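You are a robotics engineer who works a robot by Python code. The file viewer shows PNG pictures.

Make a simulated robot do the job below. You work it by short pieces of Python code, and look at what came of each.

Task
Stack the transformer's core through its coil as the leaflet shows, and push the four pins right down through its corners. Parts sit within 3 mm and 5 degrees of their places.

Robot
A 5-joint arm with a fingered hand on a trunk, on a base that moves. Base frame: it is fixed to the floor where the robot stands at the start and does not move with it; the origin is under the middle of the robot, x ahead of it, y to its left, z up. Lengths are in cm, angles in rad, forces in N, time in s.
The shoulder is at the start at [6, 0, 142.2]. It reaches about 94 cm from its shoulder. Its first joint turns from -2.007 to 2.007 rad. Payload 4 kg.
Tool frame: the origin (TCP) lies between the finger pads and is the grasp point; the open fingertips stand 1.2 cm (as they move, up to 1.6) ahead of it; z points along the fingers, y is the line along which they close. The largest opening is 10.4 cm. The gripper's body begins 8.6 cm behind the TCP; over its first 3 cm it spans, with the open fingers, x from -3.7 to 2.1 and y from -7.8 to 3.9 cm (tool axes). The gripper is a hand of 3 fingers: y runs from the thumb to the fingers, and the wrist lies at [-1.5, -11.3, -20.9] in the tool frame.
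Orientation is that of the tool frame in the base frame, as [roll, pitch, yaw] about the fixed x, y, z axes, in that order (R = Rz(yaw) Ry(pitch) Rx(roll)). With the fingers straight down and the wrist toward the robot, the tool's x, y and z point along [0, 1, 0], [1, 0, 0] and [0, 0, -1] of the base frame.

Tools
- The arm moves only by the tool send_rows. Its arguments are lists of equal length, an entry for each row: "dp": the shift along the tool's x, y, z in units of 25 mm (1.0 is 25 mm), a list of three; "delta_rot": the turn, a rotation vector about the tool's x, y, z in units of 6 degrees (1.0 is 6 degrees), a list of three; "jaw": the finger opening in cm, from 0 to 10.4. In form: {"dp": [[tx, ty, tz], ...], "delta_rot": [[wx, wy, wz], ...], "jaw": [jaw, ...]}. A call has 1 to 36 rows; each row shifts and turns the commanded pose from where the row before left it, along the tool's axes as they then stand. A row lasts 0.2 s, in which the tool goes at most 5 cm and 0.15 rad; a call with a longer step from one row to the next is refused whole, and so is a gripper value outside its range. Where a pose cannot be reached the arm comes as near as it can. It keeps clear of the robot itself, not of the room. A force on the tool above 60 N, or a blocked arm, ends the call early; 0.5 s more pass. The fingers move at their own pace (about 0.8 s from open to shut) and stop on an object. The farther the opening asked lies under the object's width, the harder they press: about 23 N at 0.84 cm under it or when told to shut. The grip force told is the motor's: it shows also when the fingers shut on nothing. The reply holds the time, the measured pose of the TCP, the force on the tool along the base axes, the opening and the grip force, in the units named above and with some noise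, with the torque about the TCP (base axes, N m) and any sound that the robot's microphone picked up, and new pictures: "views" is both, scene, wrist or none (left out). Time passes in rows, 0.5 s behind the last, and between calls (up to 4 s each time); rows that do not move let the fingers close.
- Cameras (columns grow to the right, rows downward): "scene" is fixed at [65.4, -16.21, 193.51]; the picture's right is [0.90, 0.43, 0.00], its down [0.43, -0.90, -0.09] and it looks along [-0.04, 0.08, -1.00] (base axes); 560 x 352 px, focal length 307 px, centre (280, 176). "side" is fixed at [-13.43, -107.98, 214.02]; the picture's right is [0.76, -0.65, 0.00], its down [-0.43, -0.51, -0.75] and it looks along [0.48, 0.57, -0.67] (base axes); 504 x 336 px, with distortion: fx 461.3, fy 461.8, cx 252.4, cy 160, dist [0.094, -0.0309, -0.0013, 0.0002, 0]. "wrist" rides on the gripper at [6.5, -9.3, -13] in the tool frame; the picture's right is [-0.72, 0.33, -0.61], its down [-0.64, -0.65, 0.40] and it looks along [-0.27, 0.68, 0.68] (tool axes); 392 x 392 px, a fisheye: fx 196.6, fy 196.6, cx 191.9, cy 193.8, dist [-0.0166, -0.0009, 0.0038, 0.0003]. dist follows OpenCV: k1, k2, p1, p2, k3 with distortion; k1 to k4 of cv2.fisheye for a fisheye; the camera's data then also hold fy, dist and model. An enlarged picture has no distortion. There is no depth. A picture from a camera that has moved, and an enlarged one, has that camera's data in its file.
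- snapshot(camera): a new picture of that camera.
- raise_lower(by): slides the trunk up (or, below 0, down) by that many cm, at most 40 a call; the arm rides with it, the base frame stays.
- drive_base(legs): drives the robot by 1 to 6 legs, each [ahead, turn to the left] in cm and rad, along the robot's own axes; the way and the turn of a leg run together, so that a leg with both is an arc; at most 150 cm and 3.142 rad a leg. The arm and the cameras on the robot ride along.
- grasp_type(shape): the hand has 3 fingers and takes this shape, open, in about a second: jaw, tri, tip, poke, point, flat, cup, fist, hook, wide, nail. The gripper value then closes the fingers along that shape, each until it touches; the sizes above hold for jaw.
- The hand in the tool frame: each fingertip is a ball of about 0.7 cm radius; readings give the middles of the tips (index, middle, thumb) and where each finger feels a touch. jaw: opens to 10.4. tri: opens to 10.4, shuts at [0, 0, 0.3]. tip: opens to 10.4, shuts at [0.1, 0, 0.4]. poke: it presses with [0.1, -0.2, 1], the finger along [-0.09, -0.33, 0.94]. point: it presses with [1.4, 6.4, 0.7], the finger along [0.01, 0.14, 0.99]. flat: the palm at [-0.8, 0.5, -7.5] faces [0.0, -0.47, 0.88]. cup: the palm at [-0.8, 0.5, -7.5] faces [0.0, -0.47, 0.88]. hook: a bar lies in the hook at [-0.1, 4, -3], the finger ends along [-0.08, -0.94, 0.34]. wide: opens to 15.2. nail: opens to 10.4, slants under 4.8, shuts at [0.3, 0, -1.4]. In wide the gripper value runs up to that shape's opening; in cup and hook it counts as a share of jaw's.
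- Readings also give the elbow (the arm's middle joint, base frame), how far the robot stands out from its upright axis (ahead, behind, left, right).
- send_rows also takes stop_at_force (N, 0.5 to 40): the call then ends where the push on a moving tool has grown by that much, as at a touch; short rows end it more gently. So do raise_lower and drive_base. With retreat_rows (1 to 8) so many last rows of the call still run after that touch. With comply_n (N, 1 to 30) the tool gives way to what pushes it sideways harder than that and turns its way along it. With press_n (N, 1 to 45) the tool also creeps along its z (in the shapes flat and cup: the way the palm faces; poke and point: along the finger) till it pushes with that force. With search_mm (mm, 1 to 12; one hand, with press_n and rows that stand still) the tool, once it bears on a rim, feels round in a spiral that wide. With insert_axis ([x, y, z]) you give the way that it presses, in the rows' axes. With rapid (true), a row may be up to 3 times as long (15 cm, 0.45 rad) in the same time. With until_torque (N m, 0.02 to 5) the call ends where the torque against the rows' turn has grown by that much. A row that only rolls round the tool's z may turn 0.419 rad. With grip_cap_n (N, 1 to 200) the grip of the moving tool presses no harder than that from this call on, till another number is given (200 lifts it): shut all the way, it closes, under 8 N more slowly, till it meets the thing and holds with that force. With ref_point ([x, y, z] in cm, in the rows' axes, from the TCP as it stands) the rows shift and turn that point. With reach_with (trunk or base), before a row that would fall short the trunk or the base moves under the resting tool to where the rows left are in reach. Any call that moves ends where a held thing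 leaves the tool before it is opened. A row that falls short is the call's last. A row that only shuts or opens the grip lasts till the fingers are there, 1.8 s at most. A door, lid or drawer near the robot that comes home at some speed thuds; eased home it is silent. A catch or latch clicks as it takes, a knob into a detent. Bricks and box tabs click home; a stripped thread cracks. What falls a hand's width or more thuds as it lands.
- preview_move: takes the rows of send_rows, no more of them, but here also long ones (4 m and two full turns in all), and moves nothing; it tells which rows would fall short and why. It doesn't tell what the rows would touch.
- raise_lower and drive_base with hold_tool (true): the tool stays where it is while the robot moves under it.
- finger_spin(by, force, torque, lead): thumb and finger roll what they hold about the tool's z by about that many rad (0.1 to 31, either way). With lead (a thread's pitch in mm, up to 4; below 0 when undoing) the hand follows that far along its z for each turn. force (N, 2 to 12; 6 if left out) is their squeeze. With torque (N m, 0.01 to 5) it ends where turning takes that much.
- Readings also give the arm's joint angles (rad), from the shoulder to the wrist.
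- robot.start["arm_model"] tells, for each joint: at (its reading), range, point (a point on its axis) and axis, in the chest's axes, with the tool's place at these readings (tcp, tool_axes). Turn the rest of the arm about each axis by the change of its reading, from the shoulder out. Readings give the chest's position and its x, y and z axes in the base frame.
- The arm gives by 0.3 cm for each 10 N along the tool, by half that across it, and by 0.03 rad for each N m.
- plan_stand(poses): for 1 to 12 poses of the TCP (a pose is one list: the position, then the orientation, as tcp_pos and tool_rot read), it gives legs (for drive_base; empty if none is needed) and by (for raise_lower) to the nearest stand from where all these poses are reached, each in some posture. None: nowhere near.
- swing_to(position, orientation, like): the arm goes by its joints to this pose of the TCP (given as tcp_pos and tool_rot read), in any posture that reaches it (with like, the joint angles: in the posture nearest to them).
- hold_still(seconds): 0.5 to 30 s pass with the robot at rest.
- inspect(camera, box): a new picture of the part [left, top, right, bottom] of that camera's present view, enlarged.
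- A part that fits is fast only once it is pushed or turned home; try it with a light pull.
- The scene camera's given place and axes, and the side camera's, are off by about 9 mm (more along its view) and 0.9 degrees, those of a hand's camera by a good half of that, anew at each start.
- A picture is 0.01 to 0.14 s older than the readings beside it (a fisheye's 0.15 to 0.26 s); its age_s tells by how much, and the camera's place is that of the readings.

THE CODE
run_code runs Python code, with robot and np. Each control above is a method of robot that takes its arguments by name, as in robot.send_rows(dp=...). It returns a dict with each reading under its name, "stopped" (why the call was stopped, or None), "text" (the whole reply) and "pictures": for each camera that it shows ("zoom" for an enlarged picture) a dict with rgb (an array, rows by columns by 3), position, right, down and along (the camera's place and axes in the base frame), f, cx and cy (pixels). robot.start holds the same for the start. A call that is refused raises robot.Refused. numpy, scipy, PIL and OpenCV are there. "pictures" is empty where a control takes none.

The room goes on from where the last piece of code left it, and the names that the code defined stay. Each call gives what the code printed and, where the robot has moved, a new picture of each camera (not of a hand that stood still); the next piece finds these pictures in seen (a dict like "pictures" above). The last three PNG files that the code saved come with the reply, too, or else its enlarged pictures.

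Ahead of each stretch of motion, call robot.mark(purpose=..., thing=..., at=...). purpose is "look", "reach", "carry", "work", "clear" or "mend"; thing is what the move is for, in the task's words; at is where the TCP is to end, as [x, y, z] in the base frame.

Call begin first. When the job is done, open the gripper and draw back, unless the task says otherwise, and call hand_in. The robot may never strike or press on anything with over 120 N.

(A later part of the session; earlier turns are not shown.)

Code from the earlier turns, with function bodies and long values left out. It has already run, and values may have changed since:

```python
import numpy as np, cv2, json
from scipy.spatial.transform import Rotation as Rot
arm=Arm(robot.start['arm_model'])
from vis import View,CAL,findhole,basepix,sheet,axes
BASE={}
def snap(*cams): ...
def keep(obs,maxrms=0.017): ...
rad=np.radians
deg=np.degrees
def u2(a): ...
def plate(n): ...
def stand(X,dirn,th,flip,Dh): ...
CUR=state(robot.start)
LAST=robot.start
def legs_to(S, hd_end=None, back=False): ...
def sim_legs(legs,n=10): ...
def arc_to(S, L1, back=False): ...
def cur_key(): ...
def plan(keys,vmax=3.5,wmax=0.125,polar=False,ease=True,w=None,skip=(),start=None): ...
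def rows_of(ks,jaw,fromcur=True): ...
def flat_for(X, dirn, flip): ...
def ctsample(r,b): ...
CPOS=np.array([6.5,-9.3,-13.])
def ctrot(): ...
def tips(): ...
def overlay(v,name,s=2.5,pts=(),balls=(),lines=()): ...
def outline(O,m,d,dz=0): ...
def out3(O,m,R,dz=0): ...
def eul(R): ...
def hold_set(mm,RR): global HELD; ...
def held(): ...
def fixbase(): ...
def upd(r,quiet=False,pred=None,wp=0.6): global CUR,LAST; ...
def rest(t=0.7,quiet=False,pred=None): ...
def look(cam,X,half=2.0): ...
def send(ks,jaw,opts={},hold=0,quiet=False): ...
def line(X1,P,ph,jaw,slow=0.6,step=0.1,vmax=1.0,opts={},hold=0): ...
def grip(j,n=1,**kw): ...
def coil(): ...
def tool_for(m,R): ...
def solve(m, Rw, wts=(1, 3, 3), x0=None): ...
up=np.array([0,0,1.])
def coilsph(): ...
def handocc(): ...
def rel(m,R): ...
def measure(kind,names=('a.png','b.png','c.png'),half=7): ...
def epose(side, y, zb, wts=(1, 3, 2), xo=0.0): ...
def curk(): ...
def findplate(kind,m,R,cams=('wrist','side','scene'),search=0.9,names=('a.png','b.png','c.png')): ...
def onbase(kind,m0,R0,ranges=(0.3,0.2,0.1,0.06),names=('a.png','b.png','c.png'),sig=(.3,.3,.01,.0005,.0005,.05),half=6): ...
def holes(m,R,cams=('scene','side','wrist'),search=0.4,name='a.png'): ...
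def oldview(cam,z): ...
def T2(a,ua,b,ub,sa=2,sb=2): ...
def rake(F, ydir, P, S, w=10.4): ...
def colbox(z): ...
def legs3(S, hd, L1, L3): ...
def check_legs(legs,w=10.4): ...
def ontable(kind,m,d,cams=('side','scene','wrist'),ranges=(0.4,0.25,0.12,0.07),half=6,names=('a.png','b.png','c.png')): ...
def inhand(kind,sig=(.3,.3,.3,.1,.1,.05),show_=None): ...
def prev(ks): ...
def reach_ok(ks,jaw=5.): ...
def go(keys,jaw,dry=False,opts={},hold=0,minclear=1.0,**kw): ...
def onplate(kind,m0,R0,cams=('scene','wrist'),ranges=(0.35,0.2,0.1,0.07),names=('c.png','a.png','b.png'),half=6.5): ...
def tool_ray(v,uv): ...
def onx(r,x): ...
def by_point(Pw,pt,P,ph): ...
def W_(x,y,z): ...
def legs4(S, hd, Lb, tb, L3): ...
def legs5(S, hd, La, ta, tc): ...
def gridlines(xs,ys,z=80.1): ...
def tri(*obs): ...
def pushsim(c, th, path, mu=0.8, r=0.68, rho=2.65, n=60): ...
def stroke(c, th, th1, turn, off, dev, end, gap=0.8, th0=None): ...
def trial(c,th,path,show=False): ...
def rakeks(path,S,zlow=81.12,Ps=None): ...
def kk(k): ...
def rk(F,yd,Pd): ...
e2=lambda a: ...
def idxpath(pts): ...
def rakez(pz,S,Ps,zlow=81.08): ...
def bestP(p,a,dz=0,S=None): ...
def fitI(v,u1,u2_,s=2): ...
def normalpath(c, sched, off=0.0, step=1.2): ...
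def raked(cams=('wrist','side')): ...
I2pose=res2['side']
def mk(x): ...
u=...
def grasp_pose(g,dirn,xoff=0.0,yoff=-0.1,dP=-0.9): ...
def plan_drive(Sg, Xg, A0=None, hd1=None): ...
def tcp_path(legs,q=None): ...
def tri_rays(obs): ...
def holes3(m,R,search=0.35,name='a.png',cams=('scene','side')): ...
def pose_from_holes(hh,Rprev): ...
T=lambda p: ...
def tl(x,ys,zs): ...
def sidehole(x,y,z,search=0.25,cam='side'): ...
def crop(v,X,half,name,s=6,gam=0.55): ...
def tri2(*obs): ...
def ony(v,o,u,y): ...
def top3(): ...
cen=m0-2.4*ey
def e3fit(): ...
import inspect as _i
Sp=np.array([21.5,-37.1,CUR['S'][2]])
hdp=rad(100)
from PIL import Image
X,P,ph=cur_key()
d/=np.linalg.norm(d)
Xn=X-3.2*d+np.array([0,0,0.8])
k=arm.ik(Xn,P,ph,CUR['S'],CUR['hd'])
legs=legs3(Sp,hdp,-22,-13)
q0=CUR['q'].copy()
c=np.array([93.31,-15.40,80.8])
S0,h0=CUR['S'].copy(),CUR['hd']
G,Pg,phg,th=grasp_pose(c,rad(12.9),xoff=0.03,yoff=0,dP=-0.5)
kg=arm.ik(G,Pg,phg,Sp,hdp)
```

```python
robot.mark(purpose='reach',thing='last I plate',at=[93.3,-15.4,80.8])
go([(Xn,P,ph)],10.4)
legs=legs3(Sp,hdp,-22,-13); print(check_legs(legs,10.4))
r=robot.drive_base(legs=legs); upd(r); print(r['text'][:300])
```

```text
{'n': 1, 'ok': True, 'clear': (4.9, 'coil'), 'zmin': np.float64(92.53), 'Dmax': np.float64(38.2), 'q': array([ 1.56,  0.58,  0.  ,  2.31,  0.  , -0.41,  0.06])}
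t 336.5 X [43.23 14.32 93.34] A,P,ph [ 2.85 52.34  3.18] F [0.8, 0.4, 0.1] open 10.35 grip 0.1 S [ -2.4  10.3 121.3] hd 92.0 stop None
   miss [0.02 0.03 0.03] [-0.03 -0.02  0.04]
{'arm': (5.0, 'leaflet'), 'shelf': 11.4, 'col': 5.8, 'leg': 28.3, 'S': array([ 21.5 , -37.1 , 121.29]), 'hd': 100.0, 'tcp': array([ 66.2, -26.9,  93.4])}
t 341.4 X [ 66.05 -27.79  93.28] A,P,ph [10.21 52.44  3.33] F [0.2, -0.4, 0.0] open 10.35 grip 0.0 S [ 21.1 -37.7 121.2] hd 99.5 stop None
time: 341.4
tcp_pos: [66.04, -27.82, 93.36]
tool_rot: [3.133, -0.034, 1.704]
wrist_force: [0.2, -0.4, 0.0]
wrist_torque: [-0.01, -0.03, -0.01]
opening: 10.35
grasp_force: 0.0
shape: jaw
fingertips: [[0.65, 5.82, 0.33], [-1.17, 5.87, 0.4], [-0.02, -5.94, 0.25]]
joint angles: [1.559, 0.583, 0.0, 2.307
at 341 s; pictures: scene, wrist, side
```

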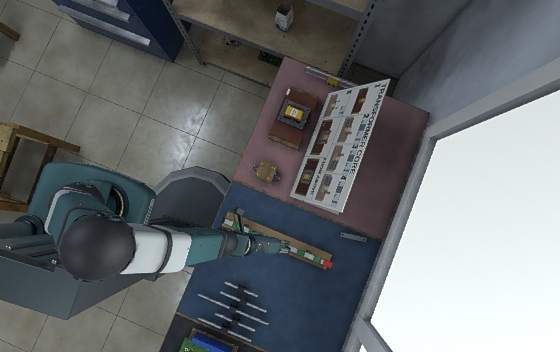

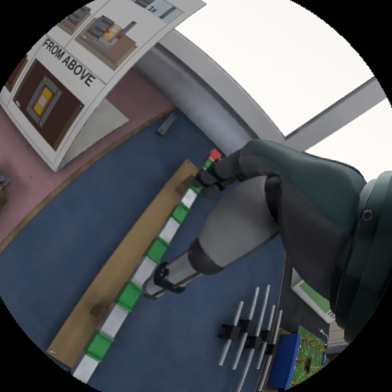

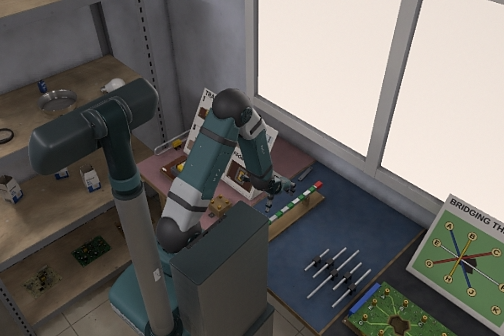

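```python
print(I2pose)
res=ontable('I',np.array([93.31,-15.40,81.0]),rad(12.9),cams=('side','scene'),names=('a.png','b.png'))
c=np.array([93.31,-15.40,80.8])
G,Pg,phg,th=grasp_pose(c,rad(12.9),xoff=0.03,yoff=0,dP=-0.5); kg=arm.ik(G,Pg,phg,CUR['S'],CUR['hd']); print(G,deg([Pg,phg,th]),kg['ok'],kg['q'].round(2),clear(kg,10.4),clear(kg,10.4,('leaflet',)))
Ps=robsph(kg,10.4); dd=box(Ps[:,:3],*ENV['leaflet'])-Ps[:,3]
for j in np.argsort(dd)[:5]: print(j,Ps[j].round(1),dd[j].round(2),(kg['R'].T@(Ps[j,:3]-kg['X'])).round(1))
```

```text
(array([ 93.312, -15.399,  81.01 ]), np.float64(0.22460021479161713))
side [ 93.296 -15.429  81.   ] 12.97 158 158
scene [ 93.286 -15.413  81.   ] 12.96 158 158
[ 93.317 -15.429  80.8  ] [52.443  3.651  2.203] True [1.46 1.46 0.   0.8  0.   0.23 0.06] (0.9, 'leaflet') (2.1, 'wall')
27 [ 79.  -11.7  97.5   1.5] 0.88 [  7.5 -13.  -16.5]
23 [ 81.  -11.5  95.7   2.4] 2.56 [  7.2 -11.  -14.7]
29 [ 80.4 -20.9 103.5   5.3] 4.81 [ -1.6 -13.6 -22.9]
28 [ 82.6 -20.3 101.5   5.2] 4.81 [ -1.5 -11.3 -20.9]
0 [ 82.6 -20.2 101.5   5. ] 5.0 [ -1.5 -11.3 -20.9]
at 341 s; pictures: a.png, b.png
```

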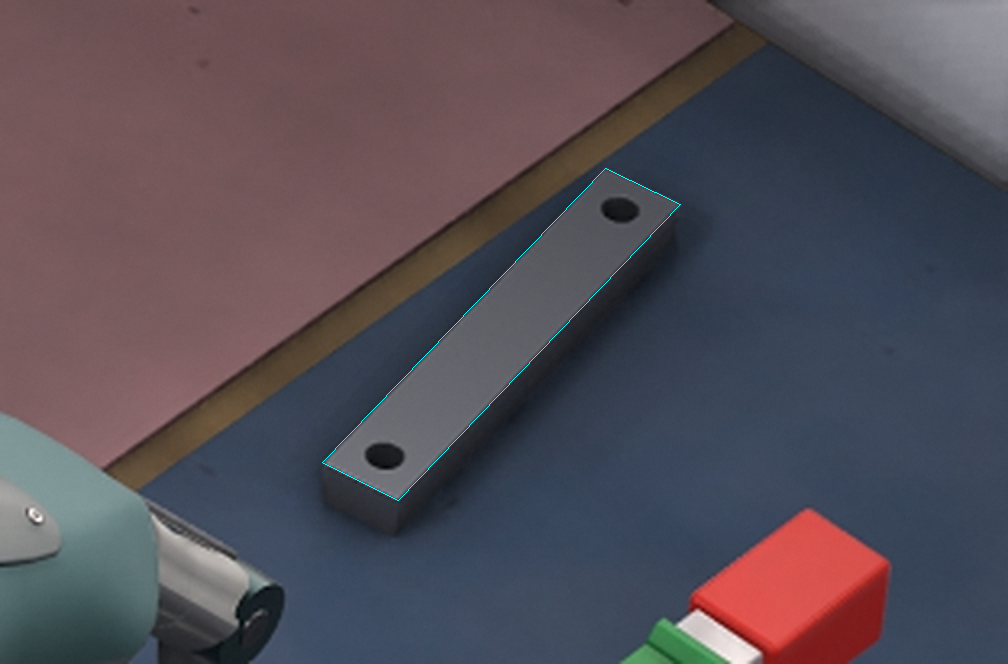

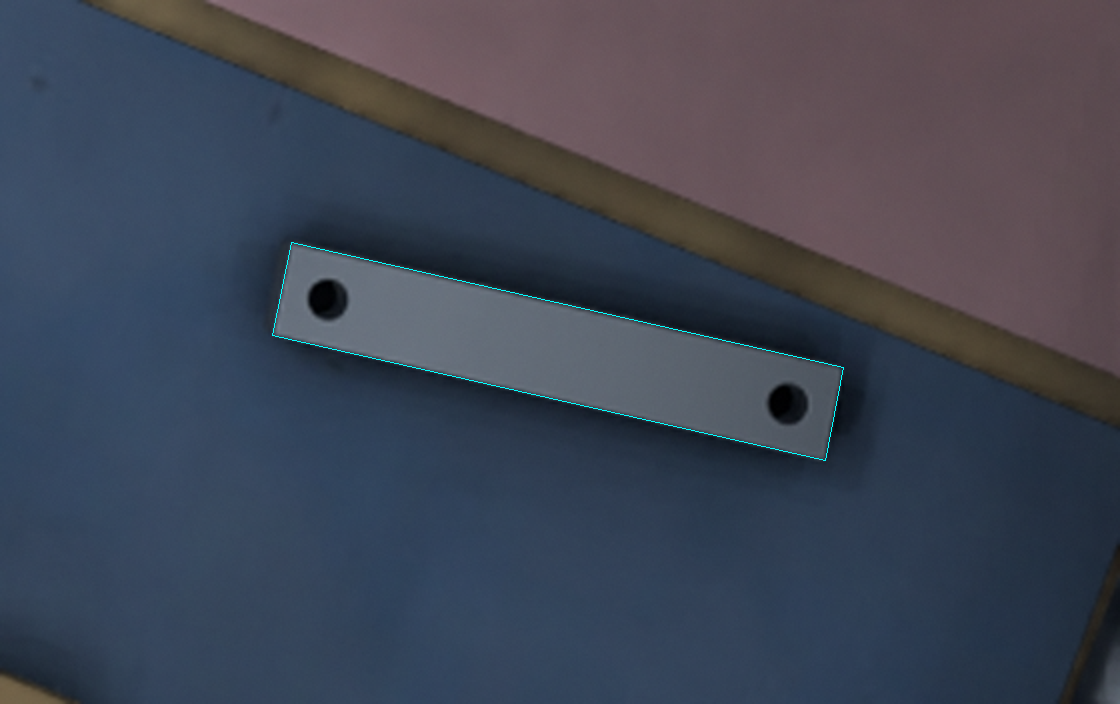

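```python
kc=curk(); Ps=robsph(kc,10.4)
snap('scene','side')
cen=CUR['X']+CUR['R']@np.array([6,-10,-14])
for cam,n in (('scene','a.png'),('side','b.png')):
    v=look(cam,cen,12)
    overlay(v,n,2,balls=[(p[:3],p[3]) for p in Ps[20:29]])
u=u2(rad(12.95)); l=u2(rad(102.95))
for off in [(0,0,0),(0,0,1),(0,0,1.6),(0,-1,1.6),(0,-1.5,1.6),(0,-2,2),(-2,-3,3),(-4,-4,4),(-8,-4,6),(-14,-4,9)]:
    k=arm.ik(G+off[0]*u+off[1]*l+off[2]*up,Pg,phg,CUR['S'],CUR['hd']); print(off,k['X'].round(1),clear(k,10.4),clear(k,10.4,('leaflet',)),clear(k,10.4,('leaflet','wall')))
```

```text
Traceback (most recent call last):
  File "code179", line 1, in <module>
    kc=curk(); Ps=robsph(kc,10.4)
                  ~~~~~~^^^^^^^^^
KeyError: 'q'
at 341 s; pictures: none, as the robot has not moved
```

```python
kc=arm.ik(*cur_key(),CUR['S'],CUR['hd']); Ps=robsph(kc,10.4)
u=u2(rad(12.95)); l=u2(rad(102.95))
for off in [(0,0,0),(0,0,1),(0,0,1.6),(0,-1,1.6),(0,-1.5,1.6),(0,-2,2),(-2,-3,3),(-4,-4,4),(-8,-4,6),(-14,-4,9)]:
    k=arm.ik(G+off[0]*u+off[1]*l+off[2]*up,Pg,phg,CUR['S'],CUR['hd']); print(off,k['X'].round(1),clear(k,10.4),clear(k,10.4,('leaflet',)),clear(k,10.4,('leaflet','wall')))
```

```text
(0, 0, 0) [ 93.3 -15.4  80.8] (0.9, 'leaflet') (2.1, 'wall') (3.5, 'frame')
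(0, 0, 1) [ 93.3 -15.4  81.8] (0.4, 'leaflet') (2.1, 'wall') (3.0, 'frame')
(0, 0, 1.6) [ 93.3 -15.4  82.4] (0.1, 'leaflet') (2.1, 'wall') (2.6, 'frame')
(0, -1, 1.6) [ 93.5 -16.4  82.4] (0.8, 'leaflet') (2.0, 'wall') (2.5, 'frame')
(0, -1.5, 1.6) [ 93.7 -16.9  82.4] (1.1, 'leaflet') (1.9, 'wall') (2.4, 'frame')
(0, -2, 2) [ 93.8 -17.4  82.8] (1.4, 'leaflet') (1.8, 'wall') (2.1, 'frame')
(-2, -3, 3) [ 92.  -18.8  83.8] (1.8, 'leaflet') (2.9, 'frame') (2.9, 'frame')
(-4, -4, 4) [ 90.3 -20.2  84.8] (2.2, 'leaflet') (3.6, 'frame') (3.6, 'frame')
(-8, -4, 6) [ 86.4 -21.1  86.8] (3.6, 'leaflet') (3.7, 'rail') (3.7, 'rail')
(-14, -4, 9) [ 80.6 -22.5  89.8] (3.8, 'rail') (3.8, 'rail') (3.8, 'rail')
at 341 s; pictures: none, as the robot has not moved
```

```python
keys=[(G-14*u-4.5*l+9.5*up,Pg,phg),(G-8*u-4.2*l+6.5*up,Pg,phg),(G-3*u-3.4*l+3.6*up,Pg,phg),(G-0.2*u-2*l+1.9*up,Pg,phg)]
ks=go(keys,10.4,dry=True)
print([clear(k,10.4) for k in ks])
upd(robot.grasp_type(shape='tip'))
go(keys,10.4,minclear=1.2)
```

```text
{'n': 11, 'ok': True, 'clear': (1.3, 'leaflet'), 'zmin': np.float64(82.7), 'Dmax': np.float64(66.0), 'q': array([1.49, 1.4 , 0.  , 0.88, 0.  , 0.21, 0.06])}
[(5.5, 'rail'), (5.5, 'rail'), (5.2, 'rail'), (4.7, 'rail'), (4.3, 'rail'), (3.9, 'rail'), (3.6, 'rail'), (3.4, 'rail'), (2.9, 'leaflet'), (1.8, 'leaflet'), (1.6, 'leaflet'), (1.3, 'leaflet')]
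t 342.3 X [ 66.04 -27.74  93.28] A,P,ph [10.21 52.43  3.31] F [0.2, 0.9, -0.3] open 10.01 grip 0.1 S [ 21.1 -37.6 121.2] hd 99.5 stop None
{'n': 11, 'ok': True, 'clear': (1.3, 'leaflet'), 'zmin': np.float64(82.7), 'Dmax': np.float64(66.0), 'q': array([1.49, 1.4 , 0.  , 0.88, 0.  , 0.21, 0.06])}
t 345.0 X [ 93.58 -17.44  82.68] A,P,ph [14.24 52.49  3.69] F [0.4, 0.6, -0.4] open 10.36 grip 0.0 S [ 21.1 -37.6 121.2] hd 99.5 stop None
   miss [ 0.07 -0.08 -0.1 ] [ 0.01  0.05 -0.04]
at 345 s; pictures: scene, wrist, side
```

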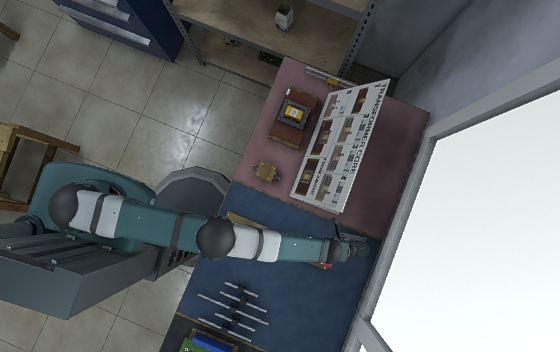

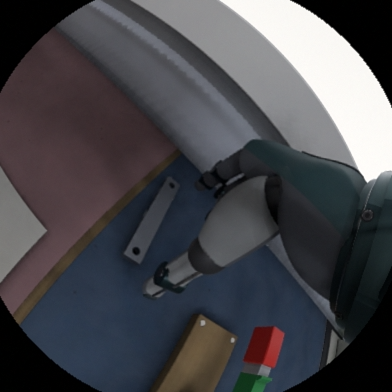

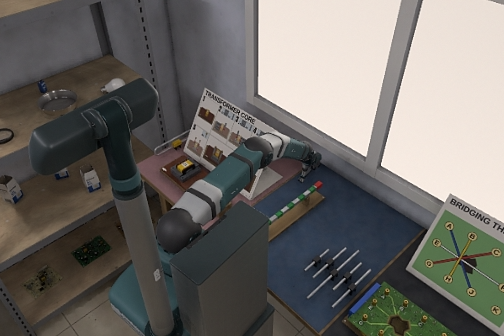

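```python
res=ontable('I',np.array([93.29,-15.42,81.0]),rad(12.95),cams=('wrist',),names=('a.png',))
v=look('scene',np.array([80,-13,97.]),12)
kc=arm.ik(*cur_key(),CUR['S'],CUR['hd']); Ps=robsph(kc,10.4)
overlay(v,'b.png',2,pts=[Ps[27,:3],Ps[23,:3]],lines=[np.array([[66.1,-11.95,80.4],[81.2,-10.7,106.5]])])
print(LAST['fingertips'])
```

```text
wrist [ 93.464 -15.156  81.003] 13.03 158 152
[[0.05, 5.79, 0.13], [-0.94, -0.39, -4.73], [-0.02, -5.94, 0.25]]
at 345 s; pictures: a.png, b.png
```

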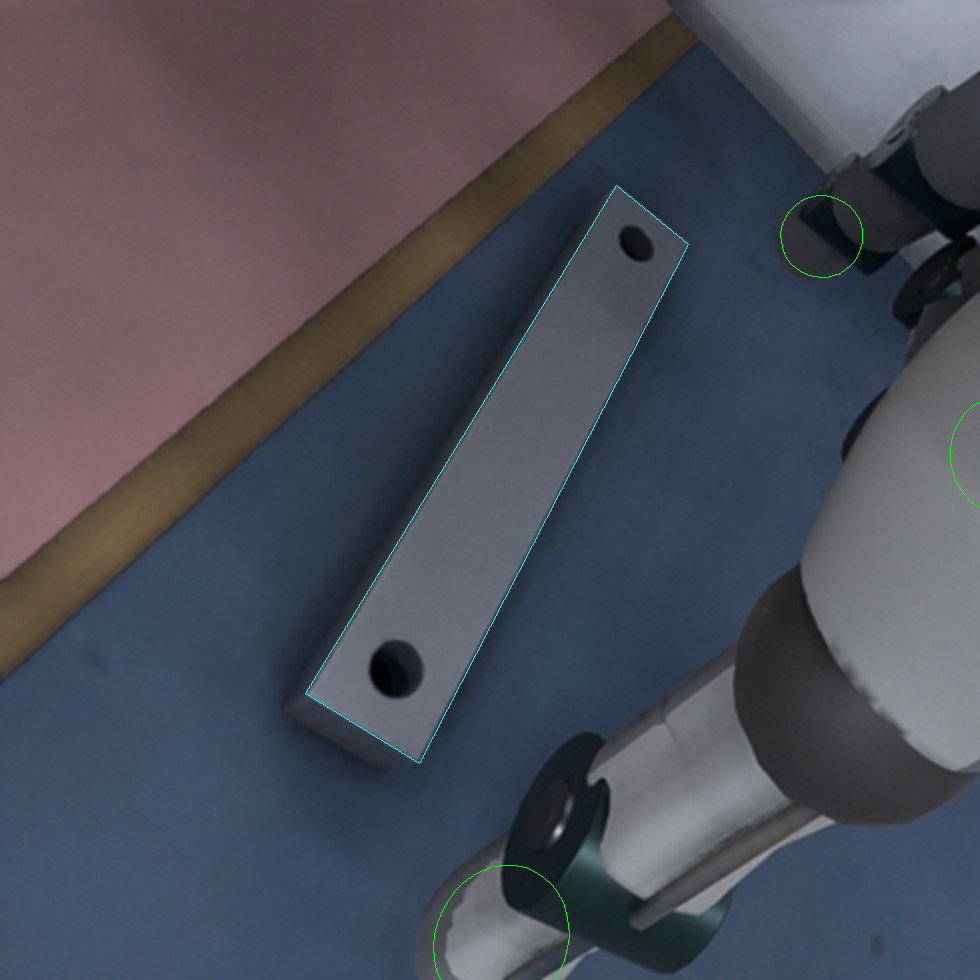

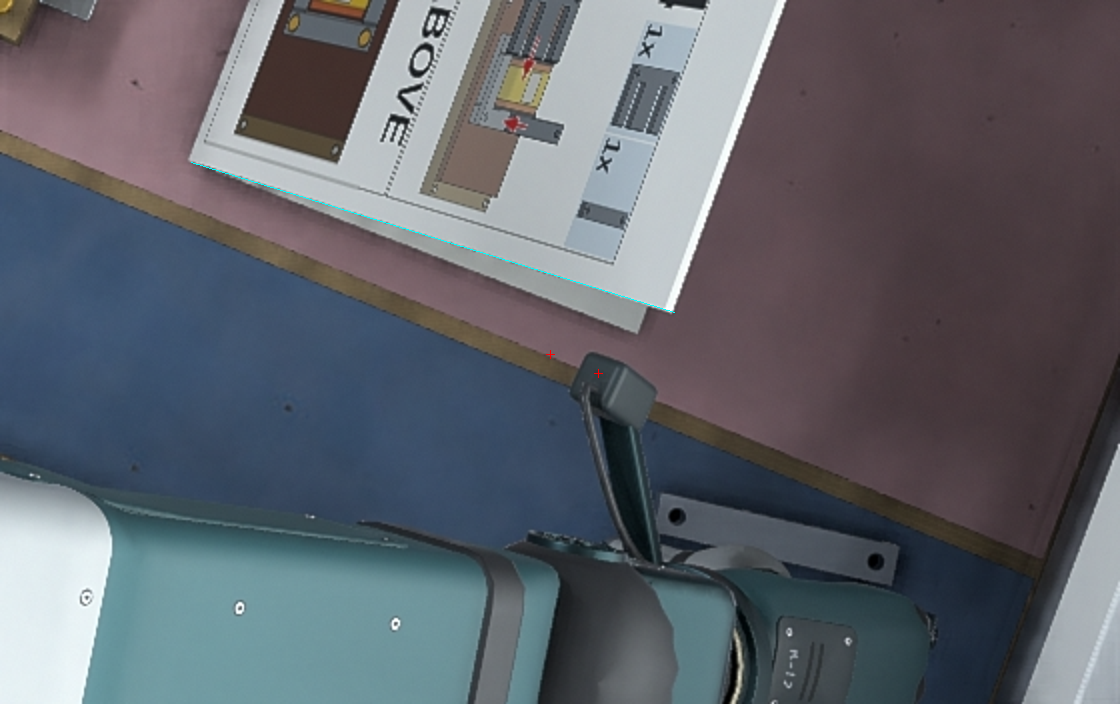

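```python
snap('scene','side')
T=tips()
v=look('side',(T[0]+T[2])/2,7.5); overlay(v,'a.png',2,balls=[T[0],T[2]])
print(T.round(2), CUR['X'],CUR['meas'],LAST['tcp_pos'])
print(arm.fk(CUR['q'],CUR['S'],CUR['hd'])[0]); b=BASE['wrist']; Rc=axes(b)@ctrot().T; print(b['position']-Rc@CPOS)
res=ontable('I',np.array([93.29,-15.42,81.0]),rad(12.95),cams=('wrist',),names=(None,))
```

```text
[[ 99.25 -16.25  82.6 ]
 [ 93.39 -18.63  87.37]
 [ 87.76 -18.61  82.38]] [ 93.583 -17.439  82.681] [ 93.637 -17.504  82.603] [93.68, -17.57, 82.69]
[ 93.483 -17.564  82.611]
[ 93.703 -17.395  82.511]
wrist [ 93.464 -15.156  81.003] 13.03 158 153
at 345 s; pictures: a.png
```

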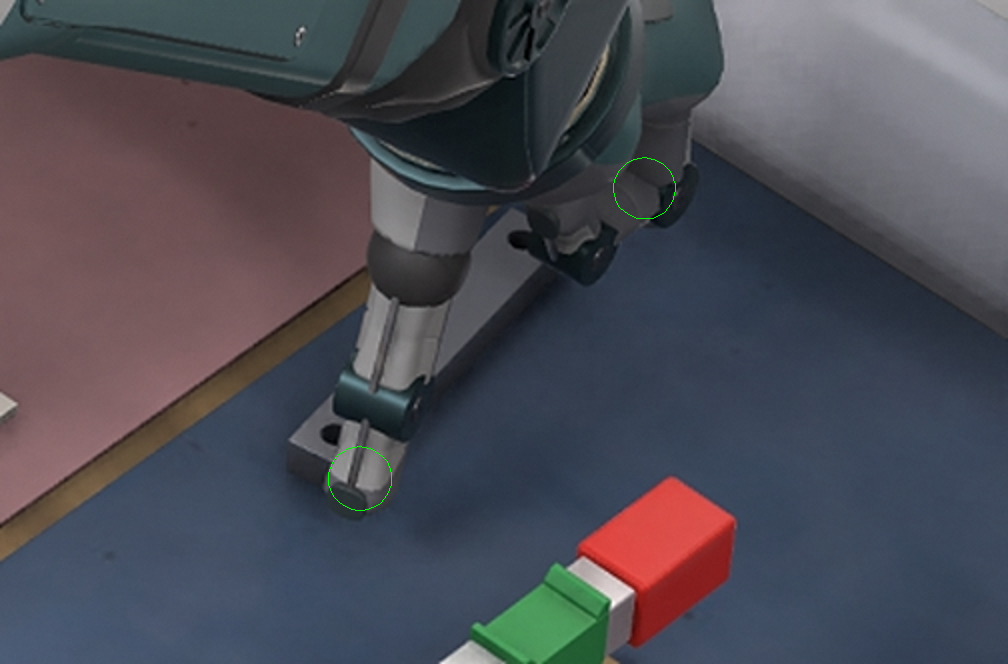

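```python
c=np.array([93.43,-15.20,80.8]); dI=rad(13.0)
G,Pg,phg,th=grasp_pose(c,dI,xoff=0.03,yoff=0,dP=-0.5)
line(G+1.25*up,Pg,phg,10.4,slow=0.4,step=0.4,vmax=1.0)
res=ontable('I',np.array([93.46,-15.16,81.0]),rad(13.0),cams=('wrist',),names=('a.png',))
T=tips(); m=res['wrist'][0]; print([(round((t-m)@u2(dI),2),round((t-m)@u2(dI+np.pi/2),2),round(t[2],2)) for t in T])
snap('scene','side'); v=look('side',(T[0]+T[2])/2,7.5); overlay(v,'b.png',2,balls=[T[0],T[2]])
```

```text
t 346.1 X [ 93.43 -15.21  82.04] A,P,ph [15.89 52.39  3.67] F [-0.1, -0.7, -0.6] open 10.36 grip 0.1 S [ 21.2 -37.5 121.2] hd 99.5 stop None
   miss [-0.03  0.08 -0.03] [ 0.03 -0.04 -0.02]
wrist [ 93.47  -15.073  81.   ] 13.2 106 92
[(np.float64(5.72), np.float64(-0.08), np.float64(81.97)), (np.float64(-0.51), np.float64(-1.25), np.float64(86.73)), (np.float64(-6.01), np.float64(-0.13), np.float64(81.74))]
at 346 s; pictures: scene, wrist, side, a.png, b.png
```

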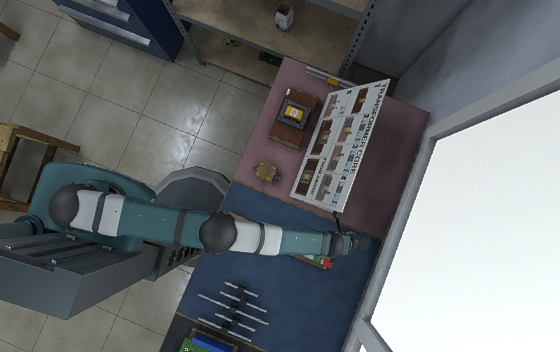

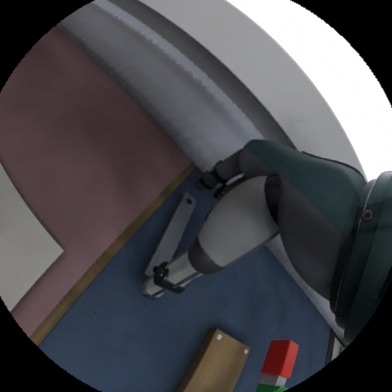

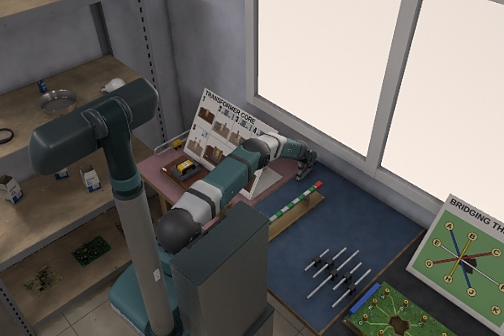

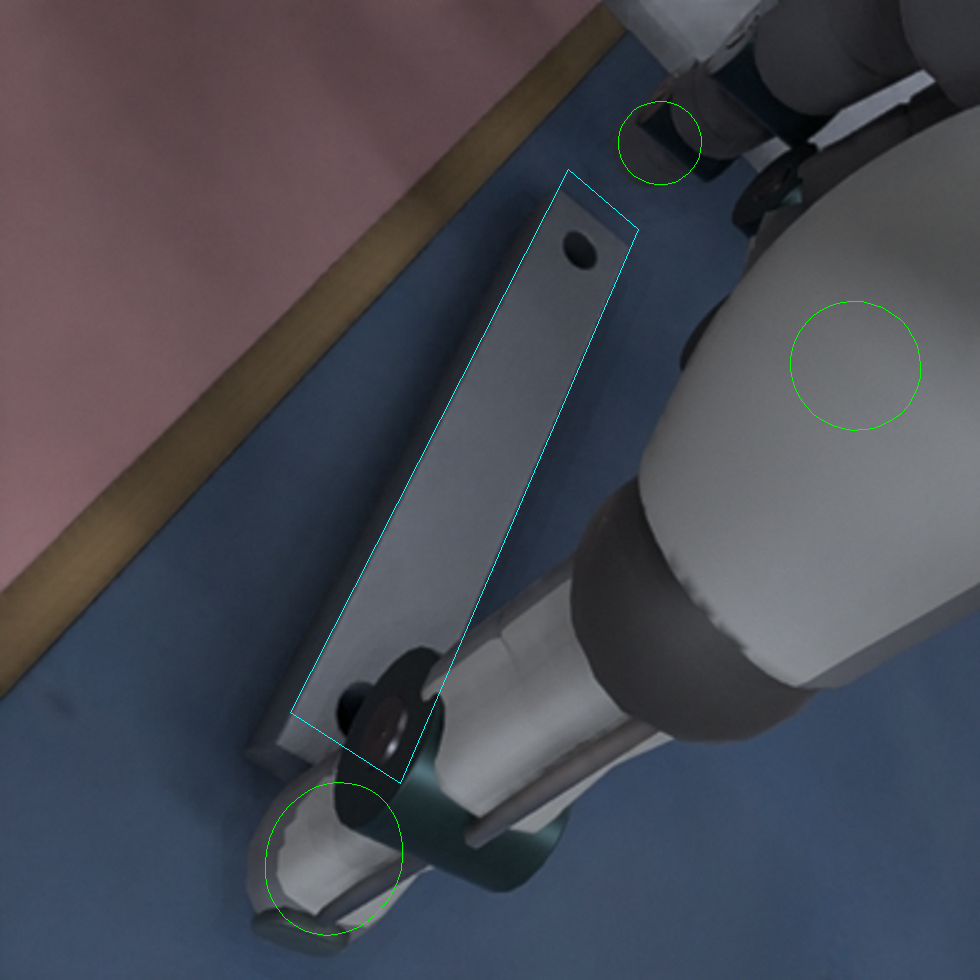

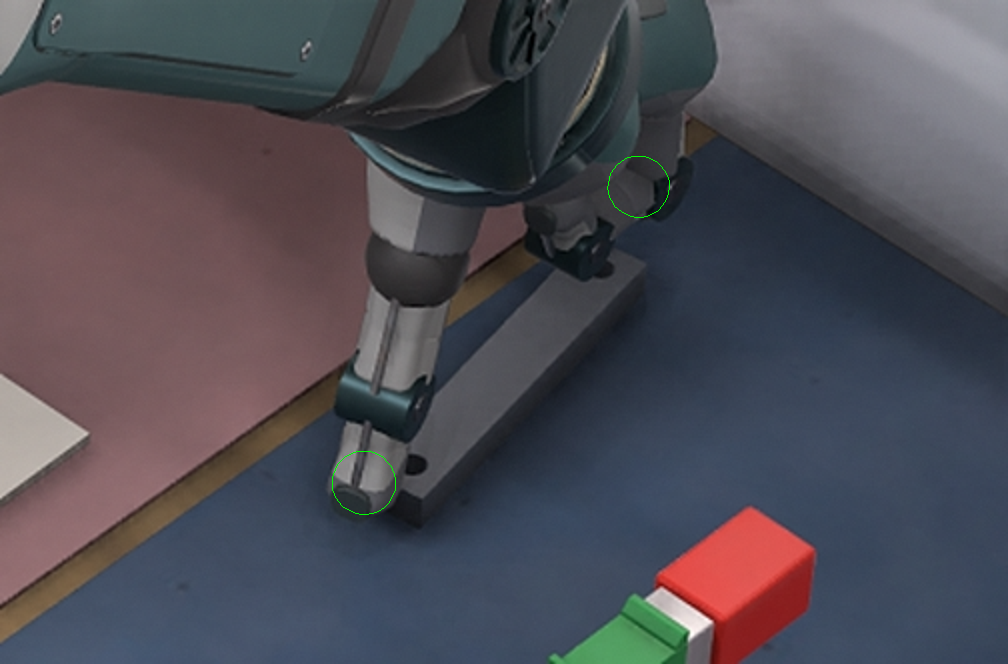

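```python
snap('wrist')
res=ontable('I',np.array([93.15,-15.16,81.0]),rad(13.0),cams=('wrist',),names=('a.png',),ranges=(0.5,0.35,0.2,0.1,0.07))
T=tips(); m=res['wrist'][0]; print([(round((t-m)@u2(dI),2),round((t-m)@u2(dI+np.pi/2),2),round(t[2],2)) for t in T])
print(BASE['wrist'].get('age_s'), LAST['tcp_pos'],LAST['tool_rot'],LAST['joint angles'])
b=BASE['wrist']; Rc=axes(b)@ctrot().T; print(b['position']-Rc@CPOS, deg(Rot.from_matrix(Rc@CUR['R'].T).as_rotvec()))
```

```text
wrist [ 93.038 -15.177  80.999] 13.18 135 120
[(np.float64(6.17), np.float64(-0.07), np.float64(81.97)), (np.float64(-0.06), np.float64(-1.25), np.float64(86.73)), (np.float64(-5.56), np.float64(-0.13), np.float64(81.74))]
0.226 [93.36, -15.22, 82.04] [3.129, -0.041, 1.796] [1.459, 1.426, 0.0, 0.834, 0.0, 0.223, 0.066]
[ 93.479 -15.043  81.978] [ 0.15  -0.23  -0.037]
at 346 s; pictures: a.png
```

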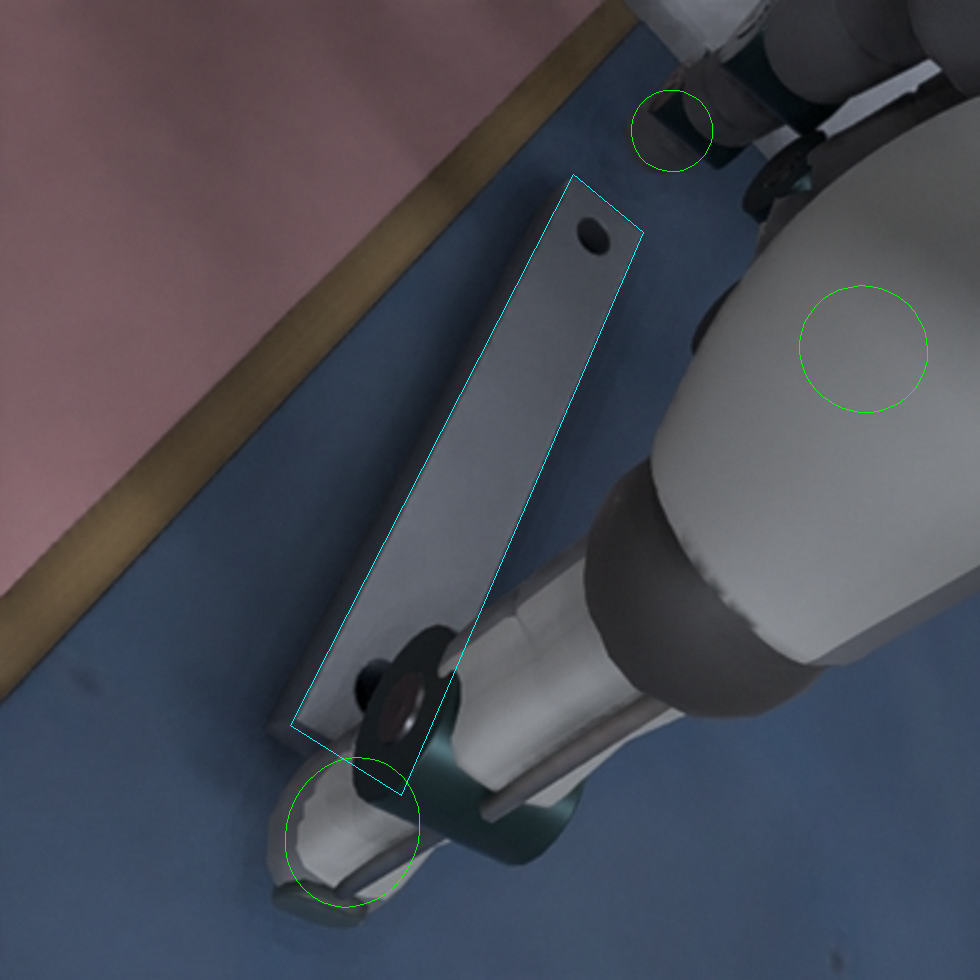

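```python
rest(0.5)
res=ontable('I',np.array([93.2,-15.3,81.0]),rad(13.0),cams=('wrist','side'),names=('a.png','b.png'),ranges=(0.5,0.35,0.2,0.1,0.07))
T=tips(); m=res['wrist'][0]; print([(round((t-m)@u2(dI),2),round((t-m)@u2(dI+np.pi/2),2),round(t[2],2)) for t in T])
```

```text
t 346.6 X [ 93.42 -15.19  82.04] A,P,ph [15.9  52.31  3.73] F [0.2, -0.4, -0.2] open 10.36 grip 0.1 S [ 21.2 -37.6 121.2] hd 99.5 stop None
    {'mean force': [0.01, 0.2, -0.02]}
wrist [ 93.257 -15.416  81.   ] 12.98 134 117
side [ 93.32 -15.41  81.  ] 12.97 131 123
[(np.float64(6.0), np.float64(0.23), np.float64(81.97)), (np.float64(-0.23), np.float64(-0.94), np.float64(86.72)), (np.float64(-5.73), np.float64(0.18), np.float64(81.72))]
at 347 s; pictures: scene, wrist, side, a.png, b.png
```

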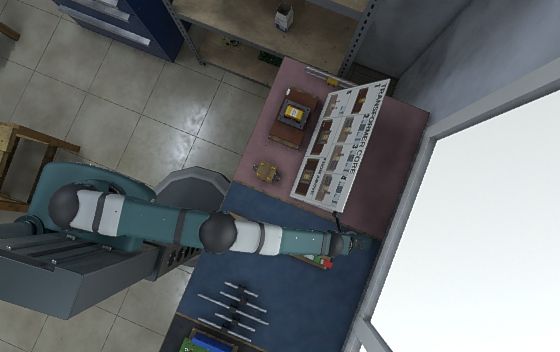

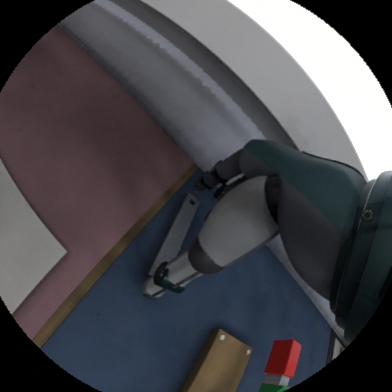

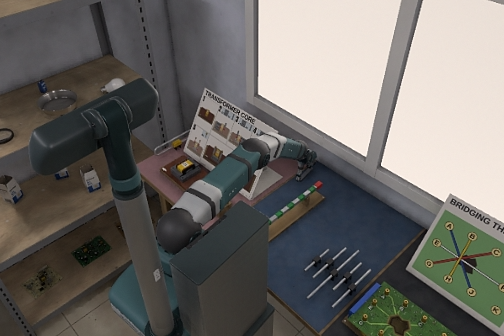

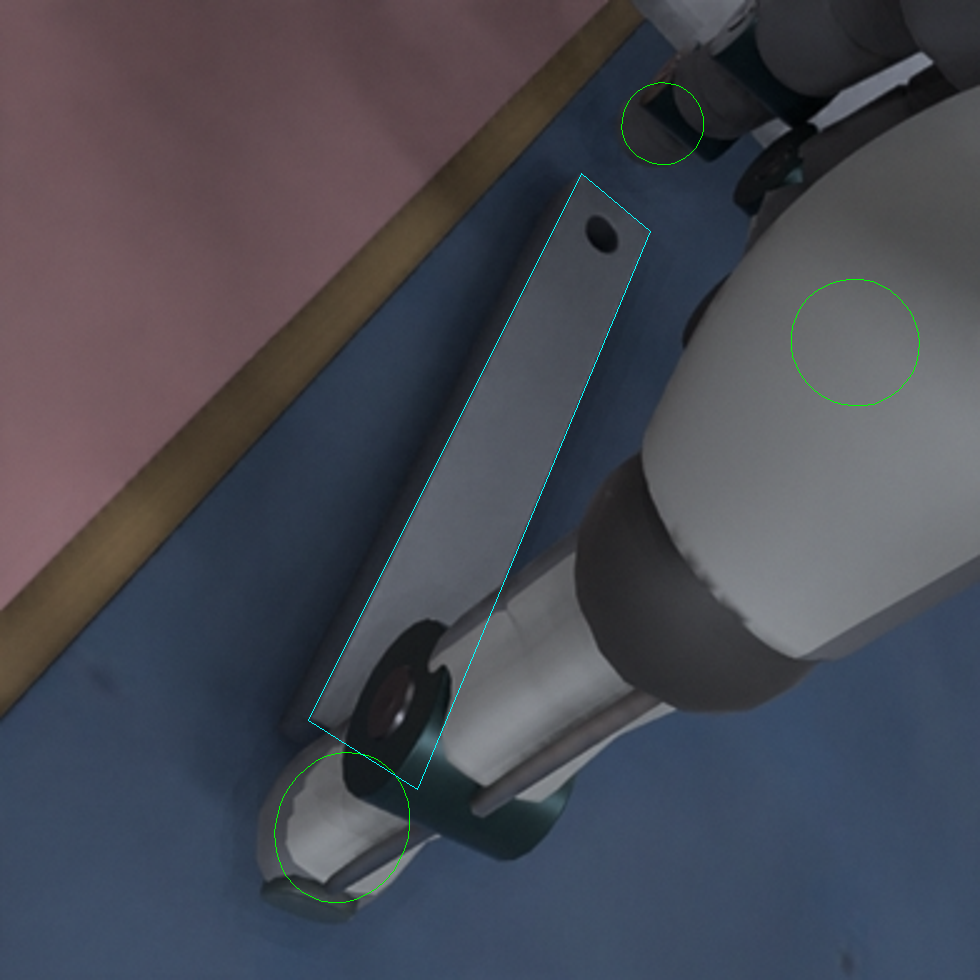

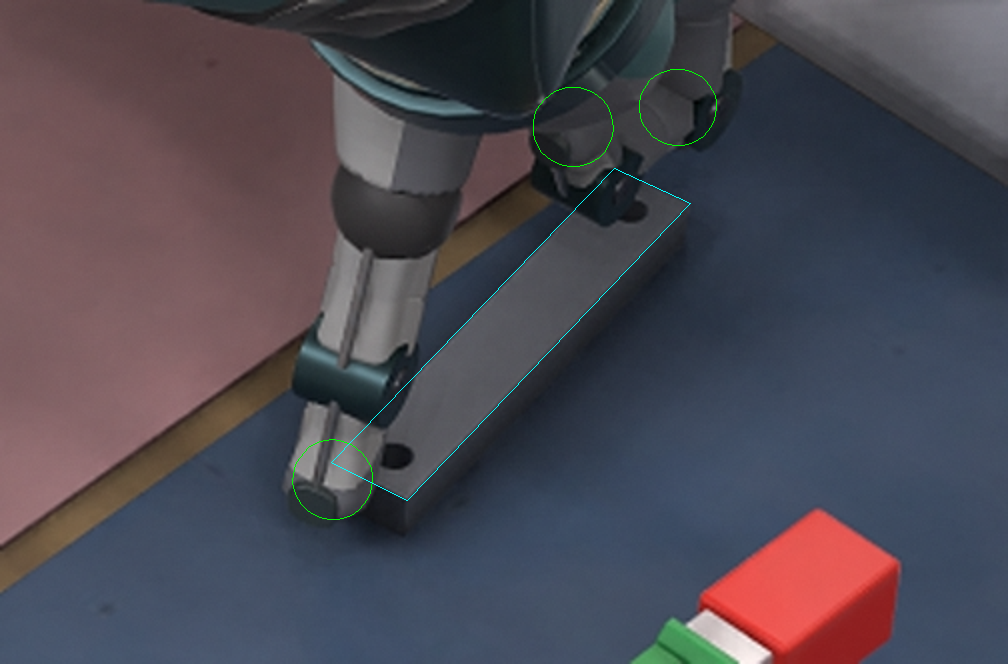

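```python
c=np.array([93.28,-15.42,80.8]); dI=rad(12.97)
G,Pg,phg,th=grasp_pose(c,dI,xoff=0.03,yoff=0,dP=-0.5)
line(G,Pg,phg,10.4,slow=0.7,opts=dict(stop_at_force=3))
if not LAST['stopped']:
    grip(0,3,grip_cap_n=10); print(LAST['fingertips'])
    res=ontable('I',np.array([93.28,-15.42,81.0]),dI,cams=('wrist','side'),names=('a.png','b.png'))
    T=tips(); m=res['wrist'][0]; print([(round((t-m)@u2(dI),2),round((t-m)@u2(dI+np.pi/2),2),round(t[2],2)) for t in T])
```

```text
t 348.7 X [ 93.29 -15.45  80.84] A,P,ph [15.71 52.49  3.45] F [-0.2, 0.1, 2.1] open 10.36 grip 0.1 S [ 21.1 -37.6 121.2] hd 99.5 stop None
    {'touch': [[0.04, 5.81, 0.91], None, [-0.05, -6.01, 0.89]]}
   miss [ 0.04 -0.03  0.18] [-0.03  0.03  0.01]
t 349.8 X [ 93.3  -15.44  80.92] A,P,ph [15.69 52.57  3.38] F [-1.1, -0.4, 3.6] open 8.94 grip 10.3 S [ 21.1 -37.6 121.2] hd 99.5 stop None
    {'mean force': [-0.04, -0.18, 3.12], 'touch': [[0.05, 4.83, 0.11], None, [-0.03, -4.96, 0.14]]}
[[0.01, 5.2, 0.36], [-0.81, -0.4, -4.99], [-0.05, -5.36, 0.29]]
wrist [ 93.207 -15.343  80.999] 12.74 134 112
side [ 93.273 -15.435  81.   ] 12.99 112 93
[(np.float64(5.27), np.float64(-0.1), np.float64(80.59)), (np.float64(-0.37), np.float64(-1.11), np.float64(85.87)), (np.float64(-5.29), np.float64(-0.16), np.float64(80.59))]
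at 350 s; pictures: scene, wrist, side, a.png, b.png
```

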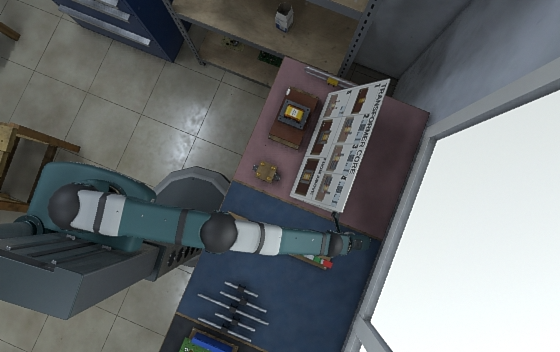

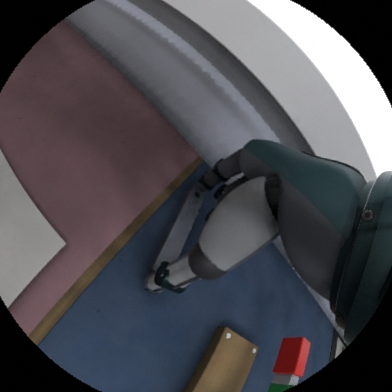

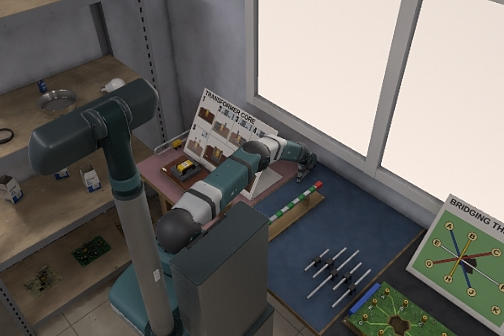

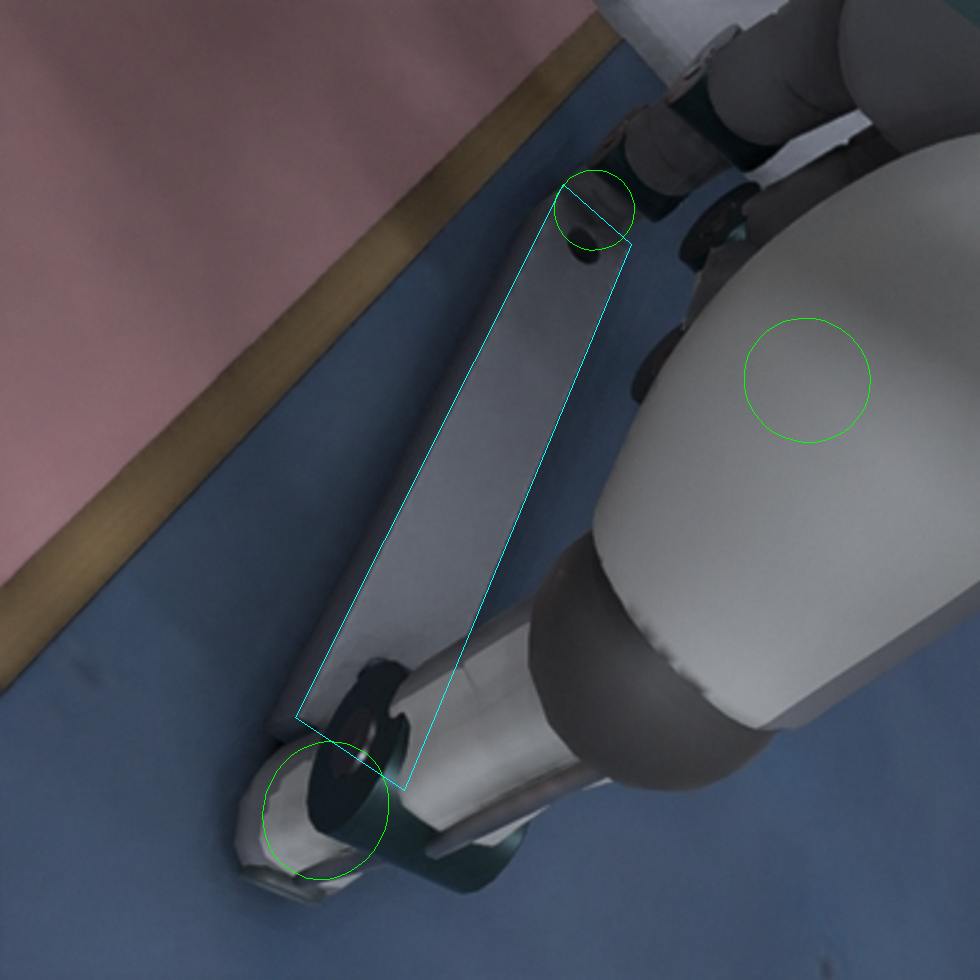

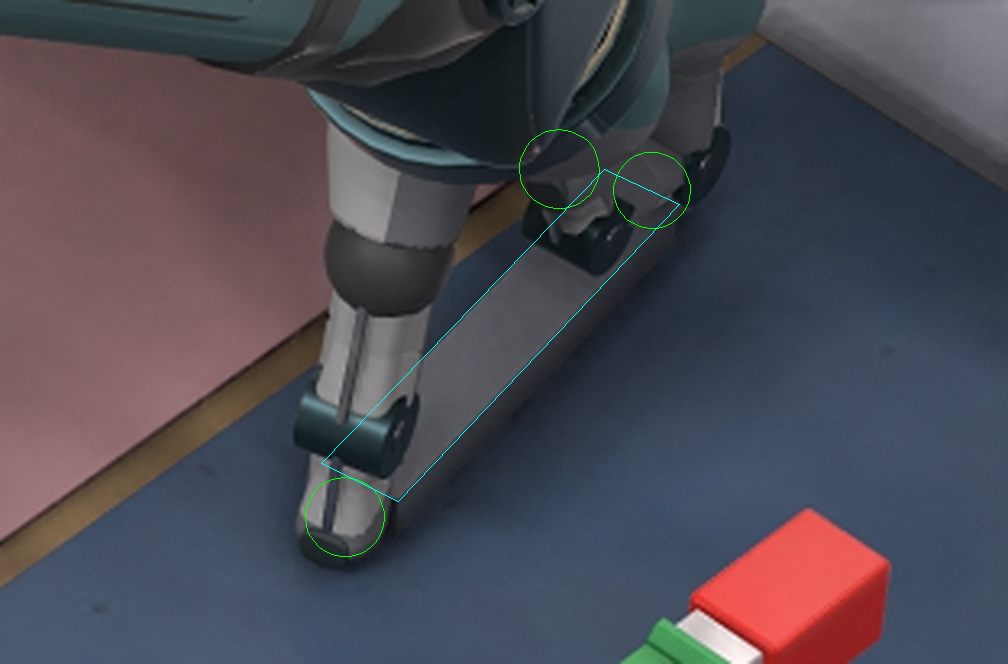

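```python
hold_set(np.array([93.26,-15.41,81.0]),Rz(rad(12.95)))
robot.mark(purpose='carry',thing='last I plate',at=list(W_(0,-3.2,2.9).round(1)))
X,P,ph=cur_key()
line(X+1.1*up-0.25*l,P,ph,0,slow=0.3,step=0.25,vmax=0.3,hold=2)
a,b=inhand('I',sig=(.3,.3,.3,.2,.05,.05),show_='a.png'); print(a)
```

```text
t 351.3 X [ 93.34 -15.68  81.99] A,P,ph [15.56 52.59  3.35] F [-0.7, -0.3, -1.1] open 8.81 grip 9.4 S [ 21.2 -37.6 121.2] hd 99.5 stop None
    {'mean force': [-0.54, -0.18, -0.9], 'touch': [[0.06, 4.66, 0.08], None, [0.03, -4.86, 0.0]]}
   miss [-0.06  0.05 -0.15] [-0.02  0.02  0.04]
in tool [0.031 0.029 0.077] [ 0.8  -0.06 12.52] [ 0.82  0.1  -0.32] 120 tips [[0.01, 5.2, 0.36], [-1.0, -0.23, -5.87], [-0.05, -5.36, 0.29]]
[ 93.362 -15.639  81.912]
at 351 s; pictures: scene, wrist, side, a.png
```

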